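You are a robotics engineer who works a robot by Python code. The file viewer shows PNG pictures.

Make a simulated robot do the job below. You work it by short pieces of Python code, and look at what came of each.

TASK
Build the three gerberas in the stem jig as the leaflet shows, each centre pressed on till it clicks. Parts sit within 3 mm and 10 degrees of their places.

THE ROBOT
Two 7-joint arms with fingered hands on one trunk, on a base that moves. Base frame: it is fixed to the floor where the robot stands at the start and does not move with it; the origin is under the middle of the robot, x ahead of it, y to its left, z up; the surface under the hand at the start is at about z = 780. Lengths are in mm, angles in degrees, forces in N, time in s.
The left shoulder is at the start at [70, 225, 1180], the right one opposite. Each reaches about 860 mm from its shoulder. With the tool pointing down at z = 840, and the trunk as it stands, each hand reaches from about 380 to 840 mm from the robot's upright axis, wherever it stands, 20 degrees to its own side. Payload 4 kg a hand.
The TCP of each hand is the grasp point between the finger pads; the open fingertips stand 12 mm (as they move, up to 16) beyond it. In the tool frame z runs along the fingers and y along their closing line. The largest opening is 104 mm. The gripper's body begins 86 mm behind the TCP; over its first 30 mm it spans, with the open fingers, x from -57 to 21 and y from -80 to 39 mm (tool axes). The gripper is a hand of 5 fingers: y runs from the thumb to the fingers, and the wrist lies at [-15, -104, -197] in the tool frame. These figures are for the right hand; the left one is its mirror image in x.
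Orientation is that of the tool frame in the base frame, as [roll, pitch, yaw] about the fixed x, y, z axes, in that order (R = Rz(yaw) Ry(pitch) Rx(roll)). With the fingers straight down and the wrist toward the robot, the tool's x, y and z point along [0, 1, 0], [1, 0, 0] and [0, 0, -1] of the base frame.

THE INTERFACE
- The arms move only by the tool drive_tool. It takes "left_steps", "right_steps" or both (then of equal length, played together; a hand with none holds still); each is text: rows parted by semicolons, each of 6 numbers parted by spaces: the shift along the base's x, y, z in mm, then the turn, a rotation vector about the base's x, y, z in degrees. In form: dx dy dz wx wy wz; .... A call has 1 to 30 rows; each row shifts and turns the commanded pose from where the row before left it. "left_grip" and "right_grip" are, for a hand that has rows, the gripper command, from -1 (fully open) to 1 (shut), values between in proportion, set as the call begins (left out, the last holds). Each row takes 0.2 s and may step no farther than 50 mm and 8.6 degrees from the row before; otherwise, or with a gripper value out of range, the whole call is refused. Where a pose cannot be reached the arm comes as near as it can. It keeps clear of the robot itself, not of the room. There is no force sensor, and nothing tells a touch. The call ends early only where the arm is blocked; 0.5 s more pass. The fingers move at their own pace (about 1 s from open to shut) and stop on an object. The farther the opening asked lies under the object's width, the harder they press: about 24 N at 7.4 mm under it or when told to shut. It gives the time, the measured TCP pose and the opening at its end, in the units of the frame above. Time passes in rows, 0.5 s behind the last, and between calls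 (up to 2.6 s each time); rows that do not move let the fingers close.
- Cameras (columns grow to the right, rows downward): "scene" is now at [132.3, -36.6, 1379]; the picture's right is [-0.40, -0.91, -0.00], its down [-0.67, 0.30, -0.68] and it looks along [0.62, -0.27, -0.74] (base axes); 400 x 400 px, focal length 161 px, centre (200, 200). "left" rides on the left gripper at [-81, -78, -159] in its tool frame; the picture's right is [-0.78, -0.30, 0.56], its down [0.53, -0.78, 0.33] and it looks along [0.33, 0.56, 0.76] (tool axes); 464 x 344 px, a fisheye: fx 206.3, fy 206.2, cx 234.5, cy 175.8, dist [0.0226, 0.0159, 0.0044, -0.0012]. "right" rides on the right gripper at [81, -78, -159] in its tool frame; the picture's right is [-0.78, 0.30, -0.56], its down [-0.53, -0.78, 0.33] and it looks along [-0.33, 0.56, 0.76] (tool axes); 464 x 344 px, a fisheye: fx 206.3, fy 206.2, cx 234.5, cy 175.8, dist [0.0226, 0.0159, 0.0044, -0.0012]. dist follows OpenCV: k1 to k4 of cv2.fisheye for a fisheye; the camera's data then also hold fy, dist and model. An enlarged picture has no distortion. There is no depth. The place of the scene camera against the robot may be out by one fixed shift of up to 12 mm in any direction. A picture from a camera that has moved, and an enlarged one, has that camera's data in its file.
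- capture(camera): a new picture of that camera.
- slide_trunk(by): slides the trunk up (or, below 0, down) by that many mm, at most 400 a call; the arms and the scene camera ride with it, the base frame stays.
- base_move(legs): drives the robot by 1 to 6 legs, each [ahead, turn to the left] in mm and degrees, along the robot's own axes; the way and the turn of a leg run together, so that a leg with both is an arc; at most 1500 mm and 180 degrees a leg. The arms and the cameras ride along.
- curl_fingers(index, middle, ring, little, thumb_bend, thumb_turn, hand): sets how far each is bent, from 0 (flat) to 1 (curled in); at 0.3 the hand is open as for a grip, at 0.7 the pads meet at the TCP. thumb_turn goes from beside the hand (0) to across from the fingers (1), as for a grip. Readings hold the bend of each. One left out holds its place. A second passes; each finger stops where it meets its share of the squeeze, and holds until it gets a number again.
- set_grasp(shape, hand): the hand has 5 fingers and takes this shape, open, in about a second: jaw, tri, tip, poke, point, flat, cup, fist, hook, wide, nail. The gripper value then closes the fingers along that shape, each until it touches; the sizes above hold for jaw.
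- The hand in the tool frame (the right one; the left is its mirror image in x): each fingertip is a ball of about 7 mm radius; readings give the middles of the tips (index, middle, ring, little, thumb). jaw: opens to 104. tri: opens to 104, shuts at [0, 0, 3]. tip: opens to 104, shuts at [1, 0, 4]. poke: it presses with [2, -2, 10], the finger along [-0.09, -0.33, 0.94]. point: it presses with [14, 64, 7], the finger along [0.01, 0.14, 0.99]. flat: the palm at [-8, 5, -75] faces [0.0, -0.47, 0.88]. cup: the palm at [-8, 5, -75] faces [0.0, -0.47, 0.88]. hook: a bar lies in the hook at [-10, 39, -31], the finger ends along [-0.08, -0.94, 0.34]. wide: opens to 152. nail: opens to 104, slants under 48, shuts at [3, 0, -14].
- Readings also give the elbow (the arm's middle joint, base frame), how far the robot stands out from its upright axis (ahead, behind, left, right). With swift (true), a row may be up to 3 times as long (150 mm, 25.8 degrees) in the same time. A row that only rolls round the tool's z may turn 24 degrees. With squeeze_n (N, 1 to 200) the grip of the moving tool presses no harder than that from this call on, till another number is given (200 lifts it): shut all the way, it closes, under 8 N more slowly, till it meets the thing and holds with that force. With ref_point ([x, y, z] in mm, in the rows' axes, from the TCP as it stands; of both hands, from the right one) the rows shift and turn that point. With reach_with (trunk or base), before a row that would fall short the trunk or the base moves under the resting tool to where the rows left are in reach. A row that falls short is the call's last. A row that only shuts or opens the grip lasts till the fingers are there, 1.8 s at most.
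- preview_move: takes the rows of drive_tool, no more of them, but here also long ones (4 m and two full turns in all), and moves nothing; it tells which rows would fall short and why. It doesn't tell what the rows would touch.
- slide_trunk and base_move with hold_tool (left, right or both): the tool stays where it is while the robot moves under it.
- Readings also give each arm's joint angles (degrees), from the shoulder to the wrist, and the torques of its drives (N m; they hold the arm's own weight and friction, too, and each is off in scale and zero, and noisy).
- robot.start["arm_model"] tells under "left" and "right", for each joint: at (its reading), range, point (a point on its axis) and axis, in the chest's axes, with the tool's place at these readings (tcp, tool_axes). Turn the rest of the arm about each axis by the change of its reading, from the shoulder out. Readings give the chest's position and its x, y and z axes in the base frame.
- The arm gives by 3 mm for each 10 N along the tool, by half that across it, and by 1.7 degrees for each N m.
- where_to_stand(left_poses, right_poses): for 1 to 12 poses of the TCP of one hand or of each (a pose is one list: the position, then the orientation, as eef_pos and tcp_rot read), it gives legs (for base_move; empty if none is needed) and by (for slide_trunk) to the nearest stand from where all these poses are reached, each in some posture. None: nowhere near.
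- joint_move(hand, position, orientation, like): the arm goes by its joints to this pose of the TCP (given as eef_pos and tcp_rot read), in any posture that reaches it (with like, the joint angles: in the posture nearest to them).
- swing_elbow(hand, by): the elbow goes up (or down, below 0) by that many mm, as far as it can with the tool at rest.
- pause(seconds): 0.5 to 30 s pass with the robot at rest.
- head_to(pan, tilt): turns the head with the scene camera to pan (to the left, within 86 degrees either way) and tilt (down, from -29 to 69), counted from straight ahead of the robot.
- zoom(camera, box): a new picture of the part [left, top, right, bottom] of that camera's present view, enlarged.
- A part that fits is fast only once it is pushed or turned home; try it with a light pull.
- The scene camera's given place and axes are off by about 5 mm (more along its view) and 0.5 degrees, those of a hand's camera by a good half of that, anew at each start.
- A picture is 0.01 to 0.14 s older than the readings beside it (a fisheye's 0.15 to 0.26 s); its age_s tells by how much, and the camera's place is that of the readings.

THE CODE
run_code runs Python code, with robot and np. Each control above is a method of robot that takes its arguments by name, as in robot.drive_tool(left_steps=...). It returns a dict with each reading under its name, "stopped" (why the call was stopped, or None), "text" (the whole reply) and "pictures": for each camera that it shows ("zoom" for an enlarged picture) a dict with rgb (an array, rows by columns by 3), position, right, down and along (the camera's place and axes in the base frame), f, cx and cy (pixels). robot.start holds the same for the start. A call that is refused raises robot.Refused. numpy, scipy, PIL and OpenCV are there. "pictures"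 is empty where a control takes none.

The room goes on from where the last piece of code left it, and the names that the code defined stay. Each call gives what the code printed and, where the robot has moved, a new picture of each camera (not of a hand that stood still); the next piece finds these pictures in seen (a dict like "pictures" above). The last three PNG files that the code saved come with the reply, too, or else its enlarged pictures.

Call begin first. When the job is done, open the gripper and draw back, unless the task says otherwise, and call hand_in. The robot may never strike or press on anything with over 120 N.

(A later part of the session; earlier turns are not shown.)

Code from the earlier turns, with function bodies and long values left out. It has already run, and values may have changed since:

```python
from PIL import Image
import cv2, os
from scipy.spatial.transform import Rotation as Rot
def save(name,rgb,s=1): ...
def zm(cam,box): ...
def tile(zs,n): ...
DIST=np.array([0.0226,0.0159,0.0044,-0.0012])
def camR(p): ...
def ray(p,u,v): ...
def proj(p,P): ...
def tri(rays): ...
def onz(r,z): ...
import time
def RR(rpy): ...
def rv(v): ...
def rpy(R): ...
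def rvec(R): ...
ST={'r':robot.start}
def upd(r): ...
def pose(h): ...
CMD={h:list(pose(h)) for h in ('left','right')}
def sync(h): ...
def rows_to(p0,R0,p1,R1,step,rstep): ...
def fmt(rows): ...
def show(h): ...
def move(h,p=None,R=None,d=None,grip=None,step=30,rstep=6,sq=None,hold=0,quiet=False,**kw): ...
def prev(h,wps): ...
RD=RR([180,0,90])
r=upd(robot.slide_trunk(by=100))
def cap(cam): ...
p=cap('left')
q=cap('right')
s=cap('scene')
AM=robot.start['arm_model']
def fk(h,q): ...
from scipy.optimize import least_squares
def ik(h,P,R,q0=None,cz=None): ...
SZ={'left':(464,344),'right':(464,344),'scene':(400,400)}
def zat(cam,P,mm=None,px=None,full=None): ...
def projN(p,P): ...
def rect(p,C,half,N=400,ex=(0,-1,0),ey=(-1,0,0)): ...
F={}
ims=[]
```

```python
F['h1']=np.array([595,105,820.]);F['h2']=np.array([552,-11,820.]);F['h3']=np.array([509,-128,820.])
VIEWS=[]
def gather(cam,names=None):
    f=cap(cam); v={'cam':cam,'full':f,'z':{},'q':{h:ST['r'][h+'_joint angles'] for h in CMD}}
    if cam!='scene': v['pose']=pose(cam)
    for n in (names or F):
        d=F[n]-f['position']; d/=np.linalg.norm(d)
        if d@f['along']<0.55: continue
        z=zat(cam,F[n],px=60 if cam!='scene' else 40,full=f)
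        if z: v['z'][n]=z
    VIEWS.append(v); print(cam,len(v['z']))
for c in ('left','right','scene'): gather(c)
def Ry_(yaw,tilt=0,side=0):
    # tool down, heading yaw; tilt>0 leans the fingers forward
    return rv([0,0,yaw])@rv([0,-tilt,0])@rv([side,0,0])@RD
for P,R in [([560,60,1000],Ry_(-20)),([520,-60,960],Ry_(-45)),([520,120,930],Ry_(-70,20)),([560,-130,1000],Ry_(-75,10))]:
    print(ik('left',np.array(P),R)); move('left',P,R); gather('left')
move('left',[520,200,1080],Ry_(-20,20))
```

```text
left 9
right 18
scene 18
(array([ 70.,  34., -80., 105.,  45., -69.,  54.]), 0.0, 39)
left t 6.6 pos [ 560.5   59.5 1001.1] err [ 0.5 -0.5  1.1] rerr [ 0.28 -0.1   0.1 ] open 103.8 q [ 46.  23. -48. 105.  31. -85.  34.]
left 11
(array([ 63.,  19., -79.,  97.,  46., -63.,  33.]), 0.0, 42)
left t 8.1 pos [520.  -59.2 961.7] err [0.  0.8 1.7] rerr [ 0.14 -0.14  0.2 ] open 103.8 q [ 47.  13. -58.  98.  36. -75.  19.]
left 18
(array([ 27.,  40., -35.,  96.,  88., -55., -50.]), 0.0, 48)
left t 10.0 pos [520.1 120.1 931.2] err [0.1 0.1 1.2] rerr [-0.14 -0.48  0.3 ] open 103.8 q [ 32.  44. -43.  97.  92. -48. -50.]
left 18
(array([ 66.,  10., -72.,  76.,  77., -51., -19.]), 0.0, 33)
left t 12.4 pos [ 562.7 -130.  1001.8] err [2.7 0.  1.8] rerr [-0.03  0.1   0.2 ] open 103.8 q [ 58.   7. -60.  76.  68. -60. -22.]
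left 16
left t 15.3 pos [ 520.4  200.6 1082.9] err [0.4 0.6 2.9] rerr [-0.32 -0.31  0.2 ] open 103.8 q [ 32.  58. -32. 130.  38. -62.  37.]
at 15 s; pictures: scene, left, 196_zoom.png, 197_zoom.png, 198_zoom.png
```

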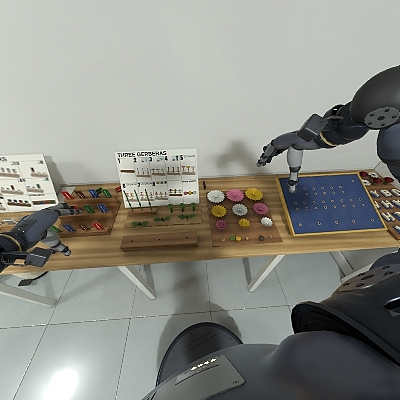

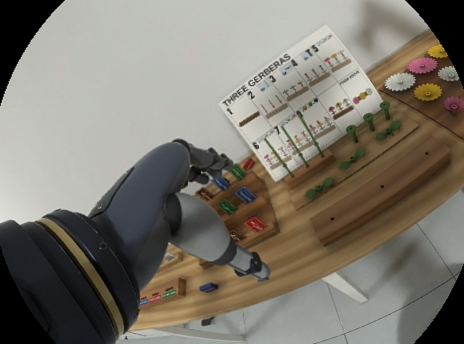

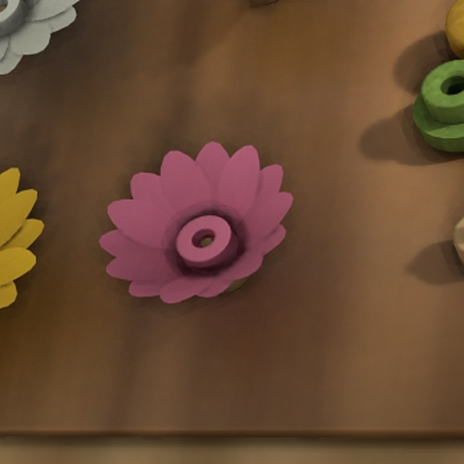

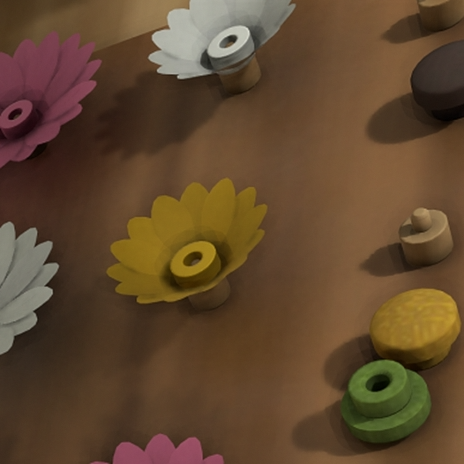

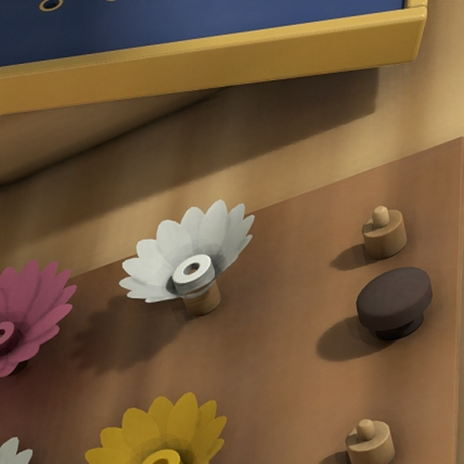

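```python
for P,R in [([480,-450,1000],Ry_(-20)),([500,-420,920],Ry_(15)),([560,-250,980],Ry_(20,10)),([520,-100,960],Ry_(45,20)),([500,-150,1000],Ry_(-10))]:
    print(ik('right',np.array(P),R)); move('right',P,R); gather('right')
move('right',[420,-400,1100],Ry_(0,10))
gather('scene')
```

```text
(array([ 30.,  86., -44., 115.,  49., -57.,  60.]), 0.0, 29)
right t 17.7 pos [ 479.6 -448.6 1000.7] err [-0.4  1.4  0.7] rerr [ 0.15 -0.16  0.2 ] open 103.6 q [ -0.  59.   7. 115.  41. -78.  38.]
right 12
(array([ 21.,  77., -39., 101.,  70., -39.,   7.]), 0.0, 43)
right t 19.5 pos [ 500.3 -419.3  920.6] err [0.3 0.7 0.6] rerr [-0.24 -0.27  0.  ] open 103.6 q [  2.  58.  -4. 101.  61. -57.  -4.]
right 15
(array([ 42.,  61., -53., 111.,  46., -49.,  30.]), 0.0, 33)
right t 21.5 pos [ 560.8 -248.3  980.4] err [0.8 1.7 0.4] rerr [-0.07  0.19 -0.1 ] open 103.6 q [ 21.  42. -19. 111.  42. -66.  10.]
right 15
(array([ 32.,  47., -49., 114.,  47., -40.,   8.]), 0.0, 30)
right t 23.2 pos [520.2 -98.4 960. ] err [0.2 1.6 0. ] rerr [-0.14  0.14 -0.  ] open 103.6 q [ 19.  35. -30. 114.  48. -52.  -6.]
right 10
(array([ 78.,  45., -93., 122.,  40., -85.,  91.]), 0.0, 22)
right t 25.7 pos [ 498.4 -147.2  999.7] err [-1.6  2.8 -0.3] rerr [ 0.  -0.  -0.2] open 103.6 q [  25.   17.  -28.  122.    4. -108.   40.]
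right 18
right t 28.2 pos [ 420.5 -399.6 1099.8] err [ 0.5  0.4 -0.2] rerr [ 0.1 -0.1  0.2] open 103.6 q [  0.  41.  34. 135.  51. -96.   9.]
scene 18
at 28 s; pictures: scene, right, 298_zoom.png, 299_zoom.png, 300_zoom.png
```

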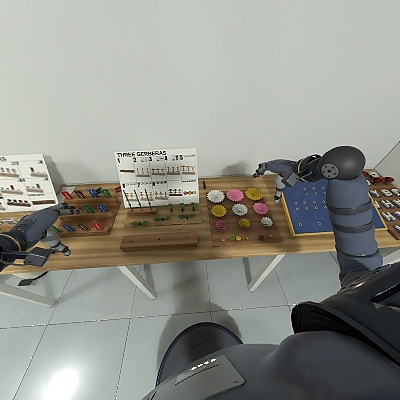

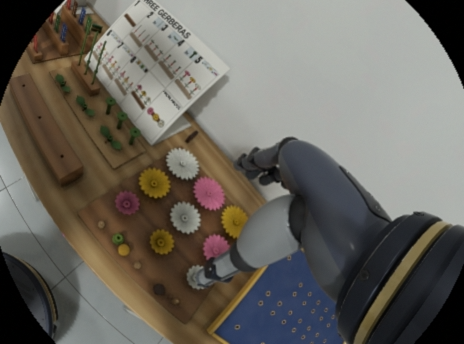

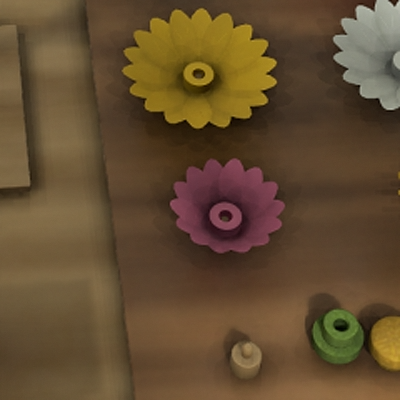

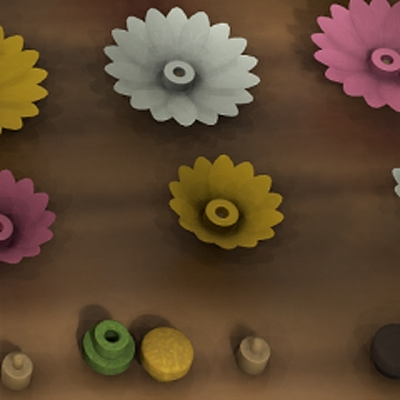

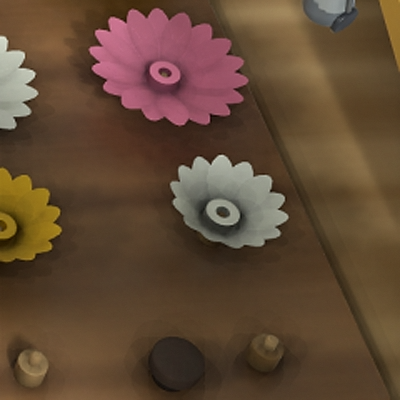

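```python
from scipy import ndimage as ndi
def circfit(p,C,radii,search=12,res=0.125,ex=(0,-1,0),ey=(-1,0,0),disp=160,mask=None):
    half=search+max(r for r,_ in radii)+2; N=int(2*half/res)//2*2; half=N*res/2
    im=rect(p,C,half,N,ex,ey).astype(np.float32)
    L=np.log(cv2.GaussianBlur(im,(0,0),1.5)+15)
    gx=np.gradient(L,axis=1); gy=np.gradient(L,axis=0)
    sc=np.zeros((N,N),np.float32)
    th=np.linspace(0,2*np.pi,48,endpoint=False)
    for r,sg in radii:
        for t in th:
            g=gx*np.cos(t)+gy*np.sin(t)
            g=np.linalg.norm(g,axis=2)/1.7 if sg==0 else np.maximum(sg*g.mean(2),0)
            g=np.sqrt(np.minimum(g,0.1)).astype(np.float32)
            M=np.float32([[1,0,r*np.cos(t)/res],[0,1,r*np.sin(t)/res]])
            sc+=cv2.warpAffine(g,M,(N,N),flags=cv2.INTER_LINEAR|cv2.WARP_INVERSE_MAP)
    sc/=48*len(radii)
    g=(np.arange(N)+.5-N/2)*res
    sc[np.hypot(g[None],g[:,None])>search]=0
    j,i=np.unravel_index(np.argmax(ndi.gaussian_filter(sc,1)),sc.shape)
    P=np.array(C,float)+g[i]*np.array(ex,float)+g[j]*np.array(ey,float)
    hh=max(r for r,_ in radii)+4
    d=rect(p,P,hh,disp,ex,ey).copy()
    for r,_ in radii:
        for t in th[::3]: cv2.circle(d,(int(disp/2+r*np.cos(t)*disp/2/hh),int(disp/2+r*np.sin(t)*disp/2/hh)),1,(255,0,0),-1)
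    return P,float(sc[j,i]),d
RAD={'c':[(3.3,1),(15,0)],'l':[(3.3,1),(6.7,0)],'h':[(3.4,1),(4.2,1)],'L':[(3.3,1),(8,-1)]}
RAD['M']=RAD['S']=RAD['L']
OBS=[];ims=[]
t0=time.time()
for vi,v in enumerate(VIEWS):
    for n,z in v['z'].items():
        P,sc,d=circfit(z,F[n],RAD[n[0]],search=13,res=0.2,disp=90)
        cv2.putText(d,'%d%s %d'%(vi,n,sc*100),(0,10),0,0.4,(0,255,255),1)
        OBS.append(dict(v=vi,n=n,uv=proj(z,P),sc=sc,z=z)); ims.append(d)
print(time.time()-t0,len(OBS))
save('a.png',tile(ims,15))
```

```text
62.786675691604614 196
at 28 s; pictures: a.png
```

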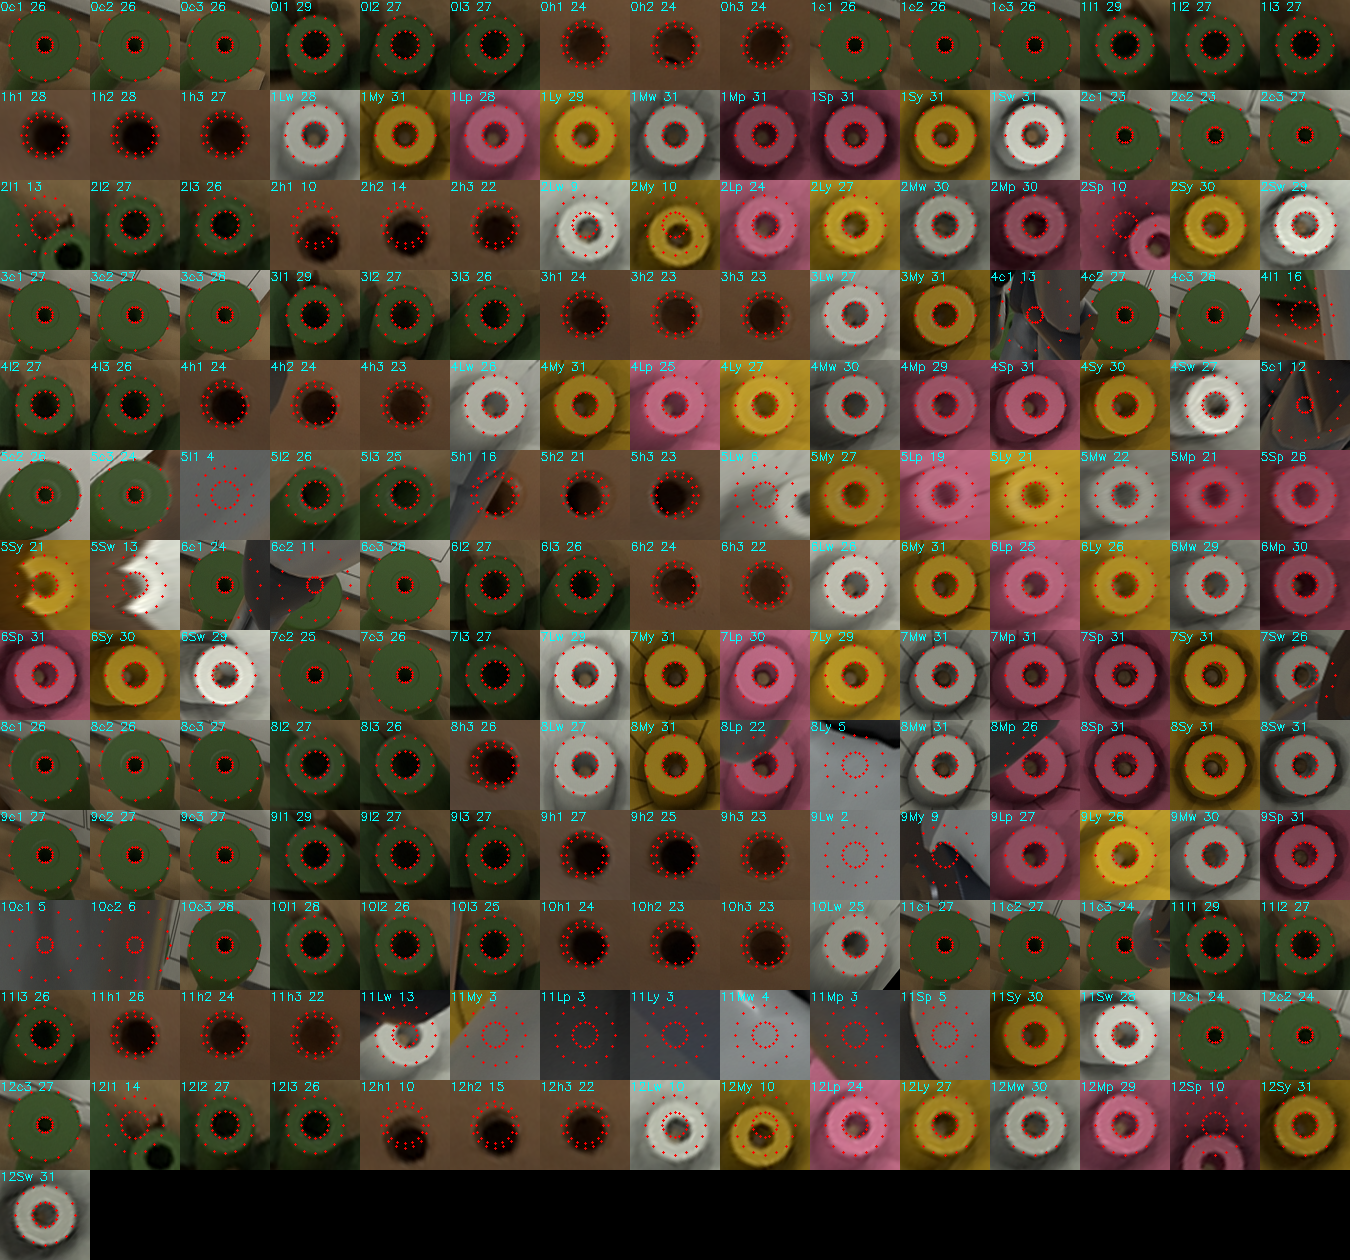

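```python
print(max(np.abs(o['z']['along']-VIEWS[o['v']]['full']['along']).max() for o in OBS),max(np.abs(o['z']['position']-VIEWS[o['v']]['full']['position']).max() for o in OBS))
G=[o for o in OBS if o['sc']>0.215]
names=list(F); cams=['left','right','scene']
for o in G:
    z=o['z']; d=np.array([(o['uv'][0]-z['cx'])/z['f'],(o['uv'][1]-z['cy'])/z['f'],1]); o['d']=d/np.linalg.norm(d); o['R']=camR(z); o['o']=np.array(z['position'])
def unpack(x): return x[:18].reshape(3,6),x[18:18+3*len(names)].reshape(-1,3),x[18+3*len(names):].reshape(-1,6)
def resid(x,ps=0.5,rs=0.06):
    C,Pn,V=unpack(x); out=[]
    Rc=[rv(c[3:]) for c in C]; Rv=[rv(v[3:]) for v in V]
    for o in G:
        k=cams.index(o['z']['cam']); 
        org=o['o']+o['R']@C[k,:3]+V[o['v'],:3]; d=Rv[o['v']]@o['R']@Rc[k]@o['d']
        out.append(np.cross(Pn[names.index(o['n'])]-org,d)/0.15)
    return np.r_[np.ravel(out),(V[:,:3]/ps).ravel(),(V[:,3:]/rs).ravel(),(C[:,:3]/np.array([3,3,10])[:,None]).ravel(),(C[:,3:]/0.4).ravel()]
x0=np.r_[np.zeros(18),np.ravel([F[n] for n in names]),np.zeros(6*len(VIEWS))]
s=least_squares(resid,x0,loss='soft_l1',f_scale=2,max_nfev=30)
C,Pn,V=unpack(s.x); print(C); print(V)
for n,P in zip(names,Pn): print(n,P)
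e=s.fun[:3*len(G)].reshape(-1,3)*0.15; print('rms',np.sqrt((e**2).sum(1).mean()),np.sort(np.linalg.norm(e,axis=1))[-8:])
```

```text
0.0 0.0
[[-0.4   0.85 -1.09  0.09  0.21  0.48]
 [ 2.11 -0.49  5.84  0.07 -0.13  0.12]
 [-1.56 -3.3   9.19  0.22 -0.42  0.7 ]]
[[ 0.6   0.25 -0.61  0.11 -0.02 -0.13]
 [-0.68  0.28 -0.32  0.    0.03  0.01]
 [-0.04  0.06  0.17  0.   -0.    0.  ]
 [-0.98  1.14  1.81  0.08  0.05  0.02]
 [-1.78  0.53  0.34 -0.11  0.02  0.22]
 [ 0.13 -0.99 -0.   -0.01 -0.03  0.06]
 [-0.11 -1.49 -0.34  0.    0.14 -0.23]
 [ 0.36 -0.09 -0.34 -0.12  0.02 -0.05]
 [ 0.1  -0.61  0.76 -0.05  0.05 -0.03]
 [ 0.49  0.71  0.49  0.01 -0.01  0.01]
 [ 0.11  0.71 -0.46 -0.02  0.03 -0.08]
 [-1.01 -0.61  0.13  0.38 -0.32  0.65]
 [ 0.21 -0.1  -0.29  0.01 -0.01 -0.  ]]
c1 [ 713.45 -113.63  834.7 ]
c2 [ 692.45 -169.84  834.81]
c3 [ 671.49 -226.12  834.88]
l1 [700.73  59.36 797.06]
l2 [680.17 -53.44 796.78]
l3 [ 641.98 -175.6   797.12]
h1 [597.43 105.75 818.96]
h2 [554.26 -10.94 818.31]
h3 [ 510.61 -128.24  818.72]
Lw [ 699.89 -378.88  805.83]
My [ 592.13 -338.73  806.24]
Lp [ 660.59 -483.67  806.45]
Ly [ 621.61 -589.03  806.56]
Mw [ 552.96 -443.83  806.41]
Mp [ 513.76 -548.87  806.79]
Sp [ 507.99 -307.72  806.29]
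Sy [ 468.83 -412.96  806.56]
Sw [ 429.27 -517.53  806.6 ]
rms 0.16182656608146387 [0.31 0.33 0.34 0.34 0.34 0.35 0.37 0.38]
at 28 s; pictures: none, as the robot has not moved
```

```python
for n,P in zip(names,Pn): F[n]=P.copy()
def pause(s=1.0): return upd(robot.pause(seconds=s))
VIEWS_OLD=VIEWS; VIEWS=[]
sel=['c1','c3','l1','l2','l3','h1','h2','h3','Lw','Ly','My','Mw','Sp','Sw']
pause(1); gather('right',sel); gather('left',sel); gather('scene',sel)
for P,R in [([480,-450,1000],Ry_(-20)),([500,-420,900],Ry_(15)),([600,-280,950],Ry_(20,10)),([520,-100,900],Ry_(45,20)),([500,-200,900],Ry_(-10)),([520,-250,900],Ry_(30,50))]:
    move('right',P,R,quiet=True); pause(1.5); show('right'); gather('right',sel)
move('right',[420,-400,1100],Ry_(0,10))
for P,R in [([560,100,900],Ry_(-20)),([540,-60,900],Ry_(-45)),([520,120,930],Ry_(-70,20)),([560,-130,1000],Ry_(-75,10)),([500,50,900],Ry_(-30,50))]:
    move('left',P,R,quiet=True); pause(1.5); show('left'); gather('left',sel)
move('left',[520,200,1080],Ry_(-20,20))
save('a.png',np.zeros((8,8,3)))
```

```text
right 13
left 9
scene 14
right t 32.1 pos [ 481.4 -450.2  999.9] err [ 1.4 -0.2 -0.1] rerr [0.13 0.06 0.  ] open 103.6 q [  6.  39.  16. 115.  30. -91.  20.]
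right 8
right t 35.1 pos [ 498.9 -418.9  899.6] err [-1.1  1.1 -0.4] rerr [-0.03  0.1  -0.1 ] open 103.6 q [  2.  40.  10.  99.  51. -70. -17.]
right 11
right t 38.4 pos [ 600.2 -279.   950.8] err [0.2 1.  0.8] rerr [-0.22  0.03 -0.  ] open 103.6 q [ 20.  28.  -5.  98.  39. -69. -10.]
right 12
right t 41.9 pos [ 518.7 -100.8  898.8] err [-1.3 -0.8 -1.2] rerr [ 0.07 -0.07 -0.2 ] open 103.6 q [  8.  21. -17. 107.  46. -54. -26.]
right 9
right t 45.9 pos [ 501.  -199.6  900. ] err [1.  0.4 0. ] rerr [ 0.39 -0.07  0.1 ] open 103.6 q [  8.  13. -15. 116.  -1. -87.  28.]
right 13
right t 50.1 pos [ 520.4 -249.4  900.1] err [0.4 0.6 0.1] rerr [-0.1   0.17 -0.1 ] open 103.6 q [ -4.  52. -29.  98.  29.  18.  14.]
right 11
right t 52.4 pos [ 419.6 -399.6 1099.4] err [-0.4  0.4 -0.6] rerr [0.2 0.  0. ] open 103.6 q [-37.  67.  47. 135.  61. -66.  29.]
left t 55.7 pos [559.  100.5 902.9] err [-1.   0.5  2.9] rerr [ 0.15 -0.16 -0.1 ] open 103.8 q [ 37.  30. -51. 100.  28. -69.  31.]
left 8
left t 58.9 pos [539.5 -60.8 901.2] err [-0.5 -0.8  1.2] rerr [-0.   -0.28 -0.2 ] open 103.8 q [ 45.  13. -61.  88.  35. -65.  15.]
left 13
left t 62.2 pos [521.5 119.  931.7] err [ 1.5 -1.   1.7] rerr [-0.02 -0.22  0.3 ] open 103.8 q [ 35.  46. -49.  97.  95. -45. -50.]
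left 14
left t 66.0 pos [ 559.  -130.9 1000.4] err [-1.  -0.9  0.4] rerr [-0.17 -0.15  0.2 ] open 103.8 q [ 60.   8. -63.  77.  70. -57. -20.]
left 12
left t 70.0 pos [500.6  50.5 901.4] err [0.6 0.5 1.4] rerr [-0.05 -0.09 -0.  ] open 103.8 q [ -7.  19. -27. 106.   5.  -4.   9.]
left 13
left t 72.0 pos [ 520.4  201.1 1083. ] err [0.4 1.1 3. ] rerr [ 0.06 -0.13  0.1 ] open 103.8 q [ 21.  42. -14. 130.  38. -74.  21.]
at 72 s; pictures: scene, a.png
```

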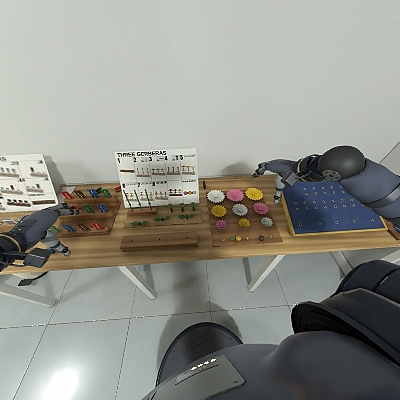

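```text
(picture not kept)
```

```python
OBS=[]
for vi,v in enumerate(VIEWS):
    for n,z in v['z'].items():
        P,sc,d=circfit(z,F[n],RAD[n[0]],search=8 if v['cam']!='scene' else 18,res=0.15 if v['cam']!='scene' else 0.2,disp=90)
        OBS.append(dict(v=vi,n=n,uv=proj(z,P),sc=sc,z=z))
G=[o for o in OBS if o['sc']>(0.19)]
print(len(G),len(OBS),np.round(np.sort([o['sc'] for o in OBS])*100))
names=sel
for o in G:
    z=o['z']; d=np.array([(o['uv'][0]-z['cx'])/z['f'],(o['uv'][1]-z['cy'])/z['f'],1]); o['d']=d/np.linalg.norm(d); o['R']=camR(z); o['o']=np.array(z['position'])
x0=np.r_[np.zeros(18),np.ravel([F[n] for n in names]),np.zeros(6*len(VIEWS))]
s=least_squares(resid,x0,loss='soft_l1',f_scale=2,max_nfev=30)
C,Pn,V=unpack(s.x); print(C); print(V)
for n,P in zip(names,Pn): print(n,P,P-F[n])
e=s.fun[:3*len(G)].reshape(-1,3)*0.15; print('rms',np.sqrt((e**2).sum(1).mean()),np.sort(np.linalg.norm(e,axis=1))[-8:])
```

```text
116 160 [ 2.  2.  3.  3.  3.  3.  4.  4.  5.  5.  5.  5.  6.  6.  7.  7.  8.  8.  8.  8.  9.  9. 10. 10. 10. 10. 11. 11. 11. 12. 12. 12. 12. 13. 13. 13. 14. 14. 15.
 15. 17. 17. 18. 18. 19. 19. 19. 20. 20. 20. 21. 21. 21. 21. 21. 21. 21. 21. 21. 22. 22. 22. 22. 23. 23. 23. 24. 24. 24. 24. 24. 24. 24. 24. 25. 25. 25. 25.
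 25. 25. 26. 26. 26. 26. 26. 26. 26. 26. 26. 26. 26. 26. 26. 26. 26. 26. 26. 26. 27. 27. 27. 27. 27. 27. 27. 27. 27. 27. 27. 27. 27. 27. 27. 27. 27. 27. 27.
 27. 27. 27. 28. 28. 28. 28. 28. 28. 28. 28. 28. 28. 28. 28. 28. 28. 28. 28. 29. 29. 29. 30. 30. 31. 31. 31. 31. 31. 31. 31. 31. 31. 31. 31. 31. 31. 31. 32.
 32. 32. 32. 32.]
[[-0.44  0.49 -2.86  0.07  0.    0.39]
 [ 3.15 -0.62  5.52  0.41 -0.13  0.05]
 [ 0.8  -5.61  9.32  0.22 -0.73  0.57]]
[[ 0.1  -0.47  0.23  0.01 -0.09 -0.01]
 [-0.43 -0.26 -0.35 -0.02  0.01 -0.02]
 [ 0.02 -0.01 -0.01  0.01 -0.01  0.  ]
 [-0.54  0.23  0.52 -0.01  0.02  0.02]
 [ 0.06 -0.23 -1.01 -0.11  0.02  0.09]
 [-1.21  0.5  -0.73  0.01  0.04  0.03]
 [ 0.22  0.67  0.16  0.04  0.04 -0.06]
 [ 0.58 -0.59  0.63  0.02 -0.03 -0.05]
 [ 0.   -0.    0.   -0.   -0.    0.  ]
 [ 0.43  0.15 -0.36  0.05  0.04  0.03]
 [ 0.16 -0.3   1.11  0.02  0.01  0.03]
 [-0.2   0.28 -0.1  -0.06 -0.01 -0.06]
 [ 0.42  0.27 -0.25  0.01 -0.03  0.01]
 [-0.01 -0.2   0.21 -0.01 -0.02 -0.02]]
c1 [ 714.86 -112.11  836.61] [1.41 1.52 1.91]
c3 [ 673.42 -224.84  836.78] [1.93 1.28 1.9 ]
l1 [701.8   61.2  798.72] [1.07 1.84 1.66]
l2 [681.32 -52.02 798.8 ] [1.15 1.42 2.02]
l3 [ 643.89 -174.48  798.82] [1.91 1.12 1.69]
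h1 [598.15 107.26 819.72] [0.72 1.51 0.76]
h2 [554.94 -10.47 819.76] [0.68 0.46 1.45]
h3 [ 511.89 -128.    820.04] [1.28 0.24 1.32]
Lw [ 702.72 -377.45  807.67] [2.83 1.43 1.83]
Ly [ 625.35 -587.61  808.12] [3.74 1.41 1.55]
My [ 594.71 -337.81  807.76] [2.59 0.91 1.51]
Mw [ 556.01 -443.03  807.8 ] [3.05 0.8  1.39]
Sp [ 510.37 -307.25  807.79] [2.38 0.46 1.5 ]
Sw [ 432.83 -517.05  808.06] [3.56 0.49 1.46]
rms 0.1397766634142192 [0.28 0.32 0.32 0.34 0.37 0.38 0.38 0.52]
at 72 s; pictures: none, as the robot has not moved
```

```python
CAL={c:C[i].copy() for i,c in enumerate(cams)}
for n,P in zip(names,Pn): F[n]=P.copy()
F['c2']=(F['c1']+F['c3'])/2; F['Lp']=(F['Lw']+F['Ly'])/2; F['Mp']=2*F['Mw']-F['My']; F['Sy']=(F['Sp']+F['Sw'])/2
U=(F['h1']-F['h3']);U[2]=0;U/=np.linalg.norm(U); Nn=np.array([U[1],-U[0],0]); Z=np.array([0,0,1.]); print(U,Nn,np.degrees(np.arctan2(Nn[1],Nn[0])))
YT=np.degrees(np.arctan2(Nn[1],Nn[0]))
def cor(p,cam):
    p=dict(p); R=camR(p); c=CAL[cam]
    p['position']=np.array(p['position'])+R@c[:3]; R=R@rv(c[3:]); p['right'],p['down'],p['along']=R.T; p['cam']=cam
    return p
def cap(cam): return cor(robot.capture(camera=cam)['pictures'][cam],cam)
def zm(cam,box): return cor(robot.zoom(camera=cam,box=[float(b) for b in box])['pictures']['zoom'],cam)
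def gridded(im,C,half,step=5,lab=None,off=(0,0)):
    im=im.copy(); N=im.shape[0]; o=im.copy()
    k=int(half//step)
    for i in range(-k,k+1):
        x=int(round(N/2+i*step*N/2/half))
        col=(255,0,0) if i==0 else (0,255,255)
        cv2.line(o,(x,0),(x,N),col,1); cv2.line(o,(0,x),(N,x),col,1)
    im=cv2.addWeighted(o,0.3,im,0.7,0)
    if lab: cv2.putText(im,lab,(2,14),0,0.5,(255,255,0),1)
    return im
def side(p,C,half,N=400,step=5,lab=None):
    # vertical plane through C, square to the camera's line of sight
    d=np.array(C,float)-p['position']; d[2]=0; d/=np.linalg.norm(d); ex=np.array([d[1],-d[0],0])
    return gridded(rect(p,C,half,N,ex,(0,0,-1)),C,half,step,lab or p['cam']),ex
move('left',[560,60,1000],Ry_(-30,40)); move('right',[520,-200,960],Ry_(30,40)); pause(1.5)
P=np.array([750,45,860.])
zs=[zat(c,P,mm=230) for c in ('left','right','scene')]
save('a.png',tile([np.array(Image.fromarray(z['rgb']).resize((600,600))) for z in zs],3))
```

```text
[0.34 0.94 0.  ] [ 0.94 -0.34  0.  ] -20.13609267143129
left t 73.7 pos [ 560.3   59.6 1002.9] err [ 0.3 -0.4  2.9] rerr [-0.1  -0.17  0.1 ] open 103.8 q [ 12.  24. -29. 115.  15. -36.  13.]
right t 76.0 pos [ 519.8 -199.6  959.6] err [-0.2  0.4 -0.4] rerr [-0.19  0.12  0.1 ] open 103.6 q [ -0.  53. -25. 116.  21. -12.  26.]
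at 77 s; pictures: scene, right, left, a.png
```

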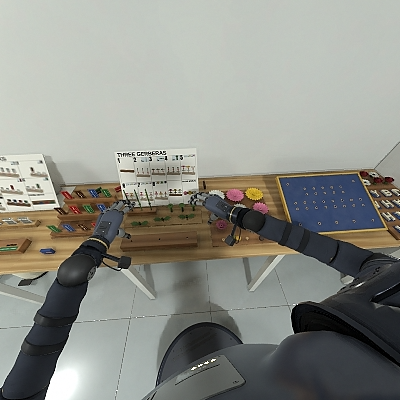

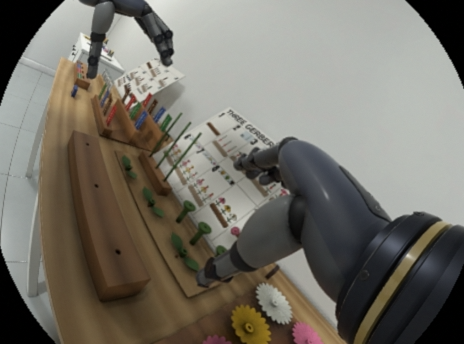

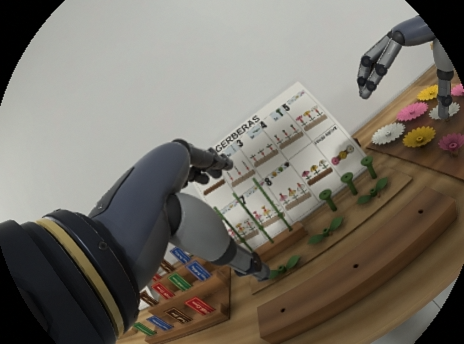

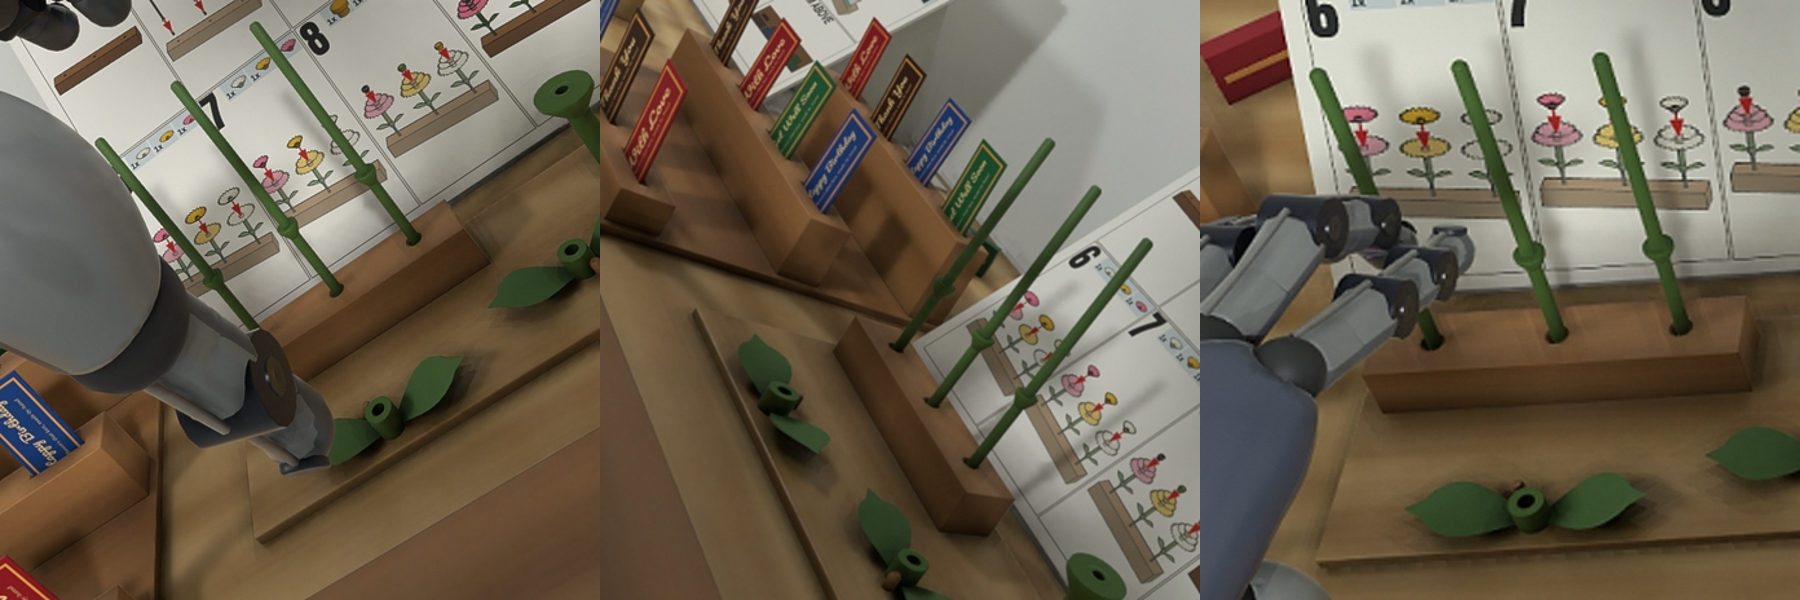

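```python
def T3(zs,pts,w=600):
    rs=[]
    for i,(z,pt) in enumerate(zip(zs,pts)):
        if pt is None: continue
        k=z['rgb'].shape[0]/w
        rs.append(ray(z,(pt[0]-i*w)*k,pt[1]*k))
    return tri(rs)
def tn(P): return np.array([P@Nn,P@U,P[2]])
for n,pts in dict(t1=[(102,145),(1048,144),(1318,76)],t2=[(178,88),(1095,191),(1460,68),],t3=[(257,30),(1146,244),(1601,60)],k1=[(213,281),(944,286),None],k2=[(288,229),(982,341),(1528,256)],k3=[(368,177),(1025,398),(1658,248)],b1=[None,(898,347),(1432,343)],b2=[(336,291),(932,402),(1557,337)],b3=[(413,239),(970,464),(1681,328)]).items():
    F[n],e=T3(zs,pts); print(n,F[n],e,tn(F[n]))
pl=cap('left');pr=cap('right');ps=cap('scene')
for a,b in [((297,81),(197.5,148.5)),((366,148),(199,203))]:
    P,e=tri([ray(pl,*a),ray(ps,*b)]); print(P,e,tn(P))
for n in F: print(n,tn(F[n]))
ims=[]
for sh in ('jaw','tri','tip','nail'):
    upd(robot.set_grasp(shape=sh,hand='right'))
    move('right',grip=0.8,hold=6,quiet=True); pause(0.5); r=ST['r']; print(sh,r['right_opening'],r['right_fingertips'],r['right_bend'])
    P,R=pose('right')
    for c in ('right','left','scene'):
        z=zat(c,P-R[:,2]*10,mm=100); ims.append(np.array(Image.fromarray(z['rgb']).resize((400,400))))
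save('a.png',tile(ims,3))
```

```text
t1 [786.18  73.51 957.14] [1.96 0.85 1.36] [712.82 339.66 957.14]
t2 [768.61  26.49 957.6 ] [1.98 0.9  1.22] [712.51 289.47 957.6 ]
t3 [751.77 -20.07 957.39] [2.02 1.05 1.16] [712.73 239.96 957.39]
k1 [782.59  76.58 860.38] [0.93 0.93] [708.39 341.3  860.38]
k2 [768.16  30.64 859.03] [1.23 0.16 1.11] [710.66 293.21 859.03]
k3 [749.9  -16.39 859.51] [2.05 0.85 1.26] [709.71 242.77 859.51]
b1 [783.    79.82 815.47] [0.84 0.84] [707.66 344.49 815.47]
b2 [764.04  32.59 815.61] [0.8  0.85 0.77] [706.12 293.62 815.61]
b3 [747.67 -14.1  815.12] [0.55 0.08 0.62] [706.83 244.15 815.12]
[ 848.11 -327.79 1047.39] [3.87 3.87] [ 909.11  -15.79 1047.39]
[ 669.45 -250.36  849.83] [9.7 9.7] [714.72  -4.6  849.83]
c1 [709.76 140.83 836.61]
c2 [709.71  80.78 836.7 ]
c3 [709.67  20.73 836.78]
l1 [637.84 299.05 798.72]
l2 [657.59 185.7  798.8 ]
l3 [664.59  57.85 798.82]
h1 [524.66 306.62 819.72]
h2 [524.62 181.2  819.76]
h3 [524.66  56.04 820.04]
Lw [ 789.7  -112.47  807.67]
My [ 674.65 -112.44  807.76]
Lp [ 789.56 -224.44  807.89]
Ly [ 789.41 -336.42  808.12]
Mw [ 674.54 -224.54  807.8 ]
Mp [ 674.42 -336.65  807.83]
Sp [ 584.95 -112.78  807.79]
Sy [ 584.66 -224.61  807.93]
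Sw [ 584.37 -336.44  808.06]
t1 [712.82 339.66 957.14]
t2 [712.51 289.47 957.6 ]
t3 [712.73 239.96 957.39]
k1 [708.39 341.3  860.38]
k2 [710.66 293.21 859.03]
k3 [709.71 242.77 859.51]
b1 [707.66 344.49 815.47]
b2 [706.12 293.62 815.61]
b3 [706.83 244.15 815.12]
jaw 10.9 [[6.4, 11.5, 4.1], [-11.7, 12.2, 4.1], [-27.0, 13.2, 0.0], [-42.9, 14.9, -12.2], [0.3, -13.2, 3.0]] [0.66, 0.66, 0.66, 0.66, 0.66, 1.0]
tri 11.4 [[8.6, 12.6, 4.0], [-9.1, 12.0, 2.8], [-24.7, -7.6, -54.6], [-37.0, -7.8, -61.6], [0.2, -12.2, 1.9]] [0.67, 0.66, 0.95, 0.96, 0.66, 1.0]
tip 8.9 [[1.4, 11.6, 4.0], [-8.9, -3.7, -47.4], [-24.7, -7.6, -54.6], [-37.0, -7.8, -61.6], [0.2, -13.8, 3.2]] [0.65, 0.93, 0.95, 0.96, 0.66, 1.0]
nail 10.9 [[2.7, 12.0, -13.8], [-8.9, -3.7, -47.4], [-24.7, -7.6, -54.6], [-37.2, -7.5, -61.0], [2.9, -13.6, -15.5]] [0.74, 0.93, 0.95, 0.96, 0.5, 1.0]
at 96 s; pictures: scene, right, a.png
```

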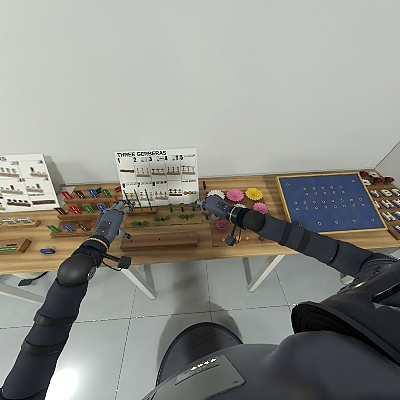

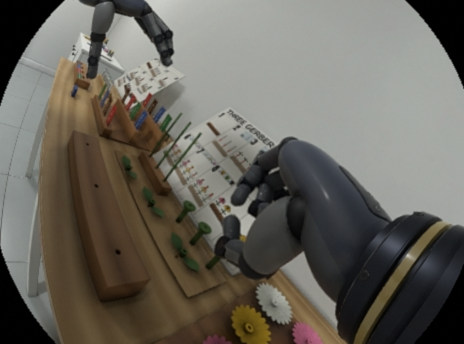

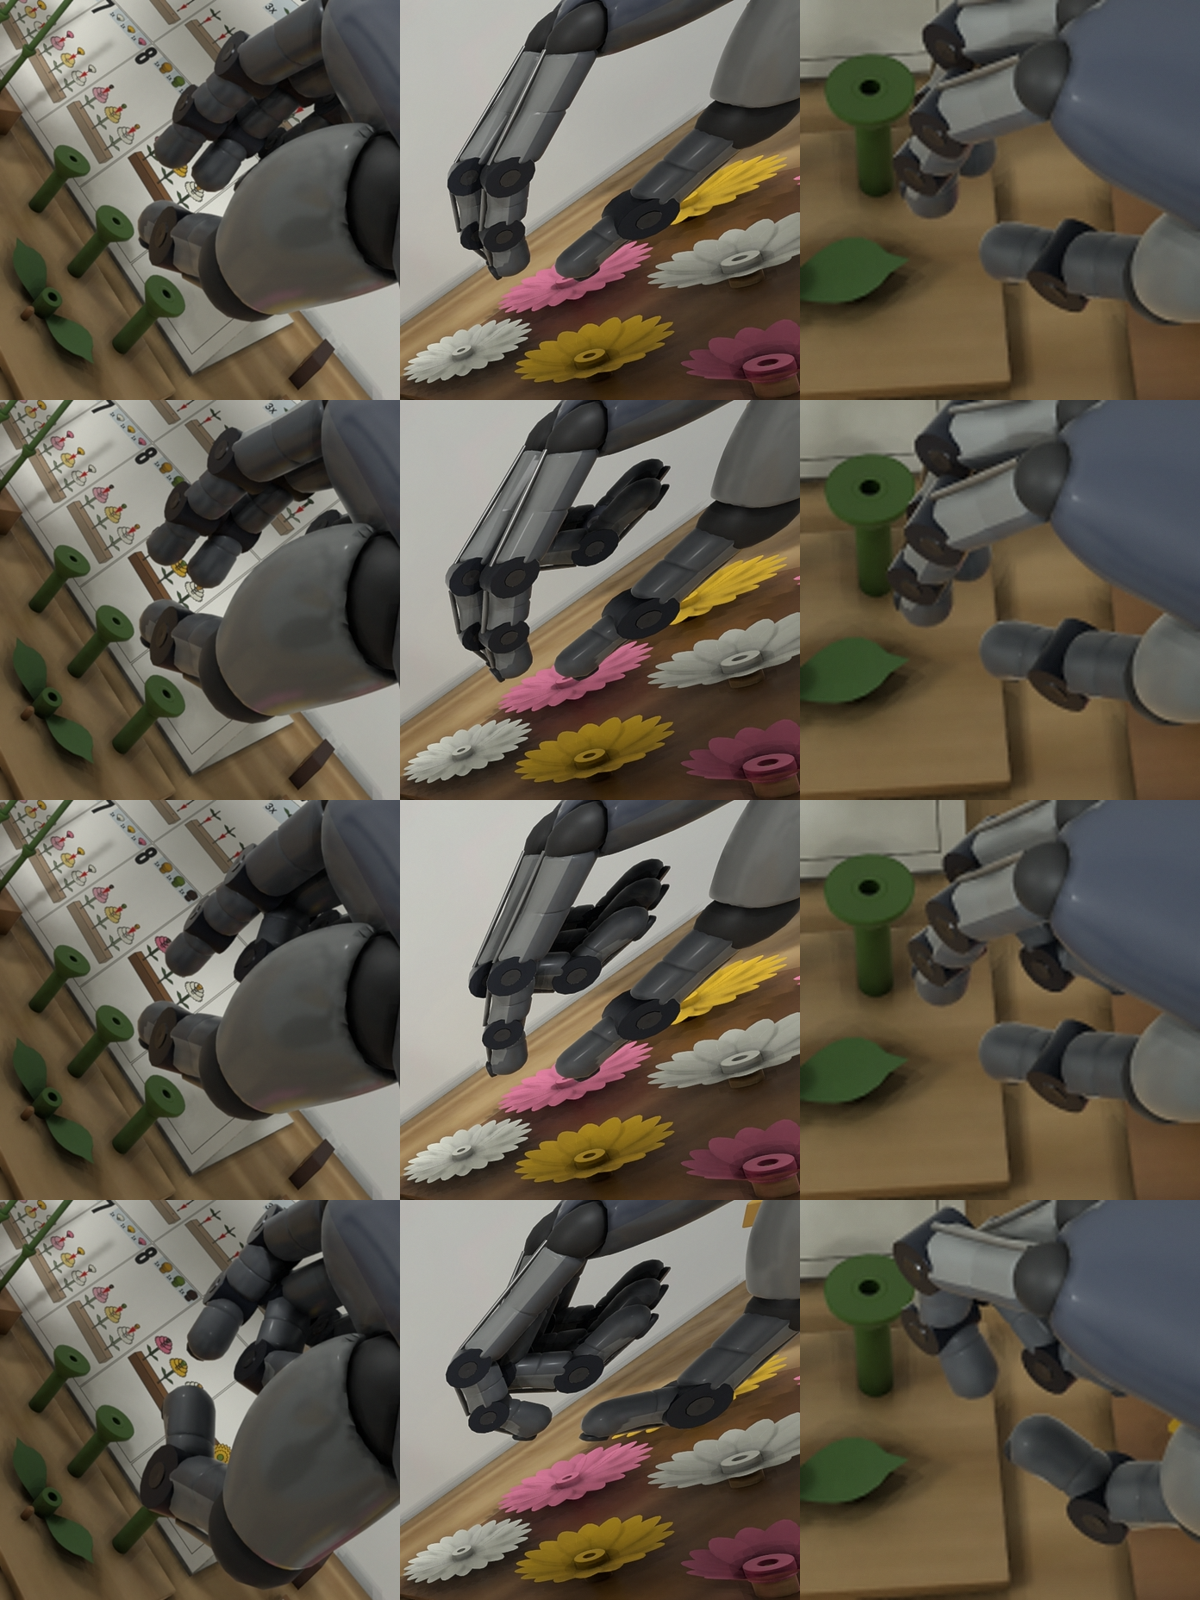

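```python
def W(n,u,z): return n*Nn+u*U+z*Z
upd(robot.set_grasp(shape='tip',hand='right')); move('right',grip=0.6,quiet=True)
print(ik('right',W(560,-330,890),Ry_(YT+10,50)))
move('right',W(560,-330,890),Ry_(YT+10,50)); pause(1.5)
f=cap('right'); print(tn(f['position']))
ims=[]
for n,half in [('Sp',35),('Sy',35),('My',45),('Lw',55),('c3',35),('l3',35)]:
    Cc=F[n]-Z*(20 if n=='c3' else 0)
    z=zat('right',Cc,mm=half*2.2,full=f); ims.append(side(z,Cc,half,560,5,n)[0])
save('a.png',tile(ims,3))
z=zat('right',W(520,-190,790),mm=160,full=f); save('b.png',z['rgb'],2)
```

```text
(array([-29.,  15.,  33.,  99., -49.,  19.,  75.]), 0.0, 37)
right t 101.7 pos [ 412.6 -502.   889.4] err [ 0.43  0.61 -0.6 ] rerr [-0.06  0.21  0.24] open 20.4 q [-36.  28.  23. 100.  13.  14.  23.]
[ 380.54 -283.83  934.28]
at 103 s; pictures: scene, right, a.png, b.png
```

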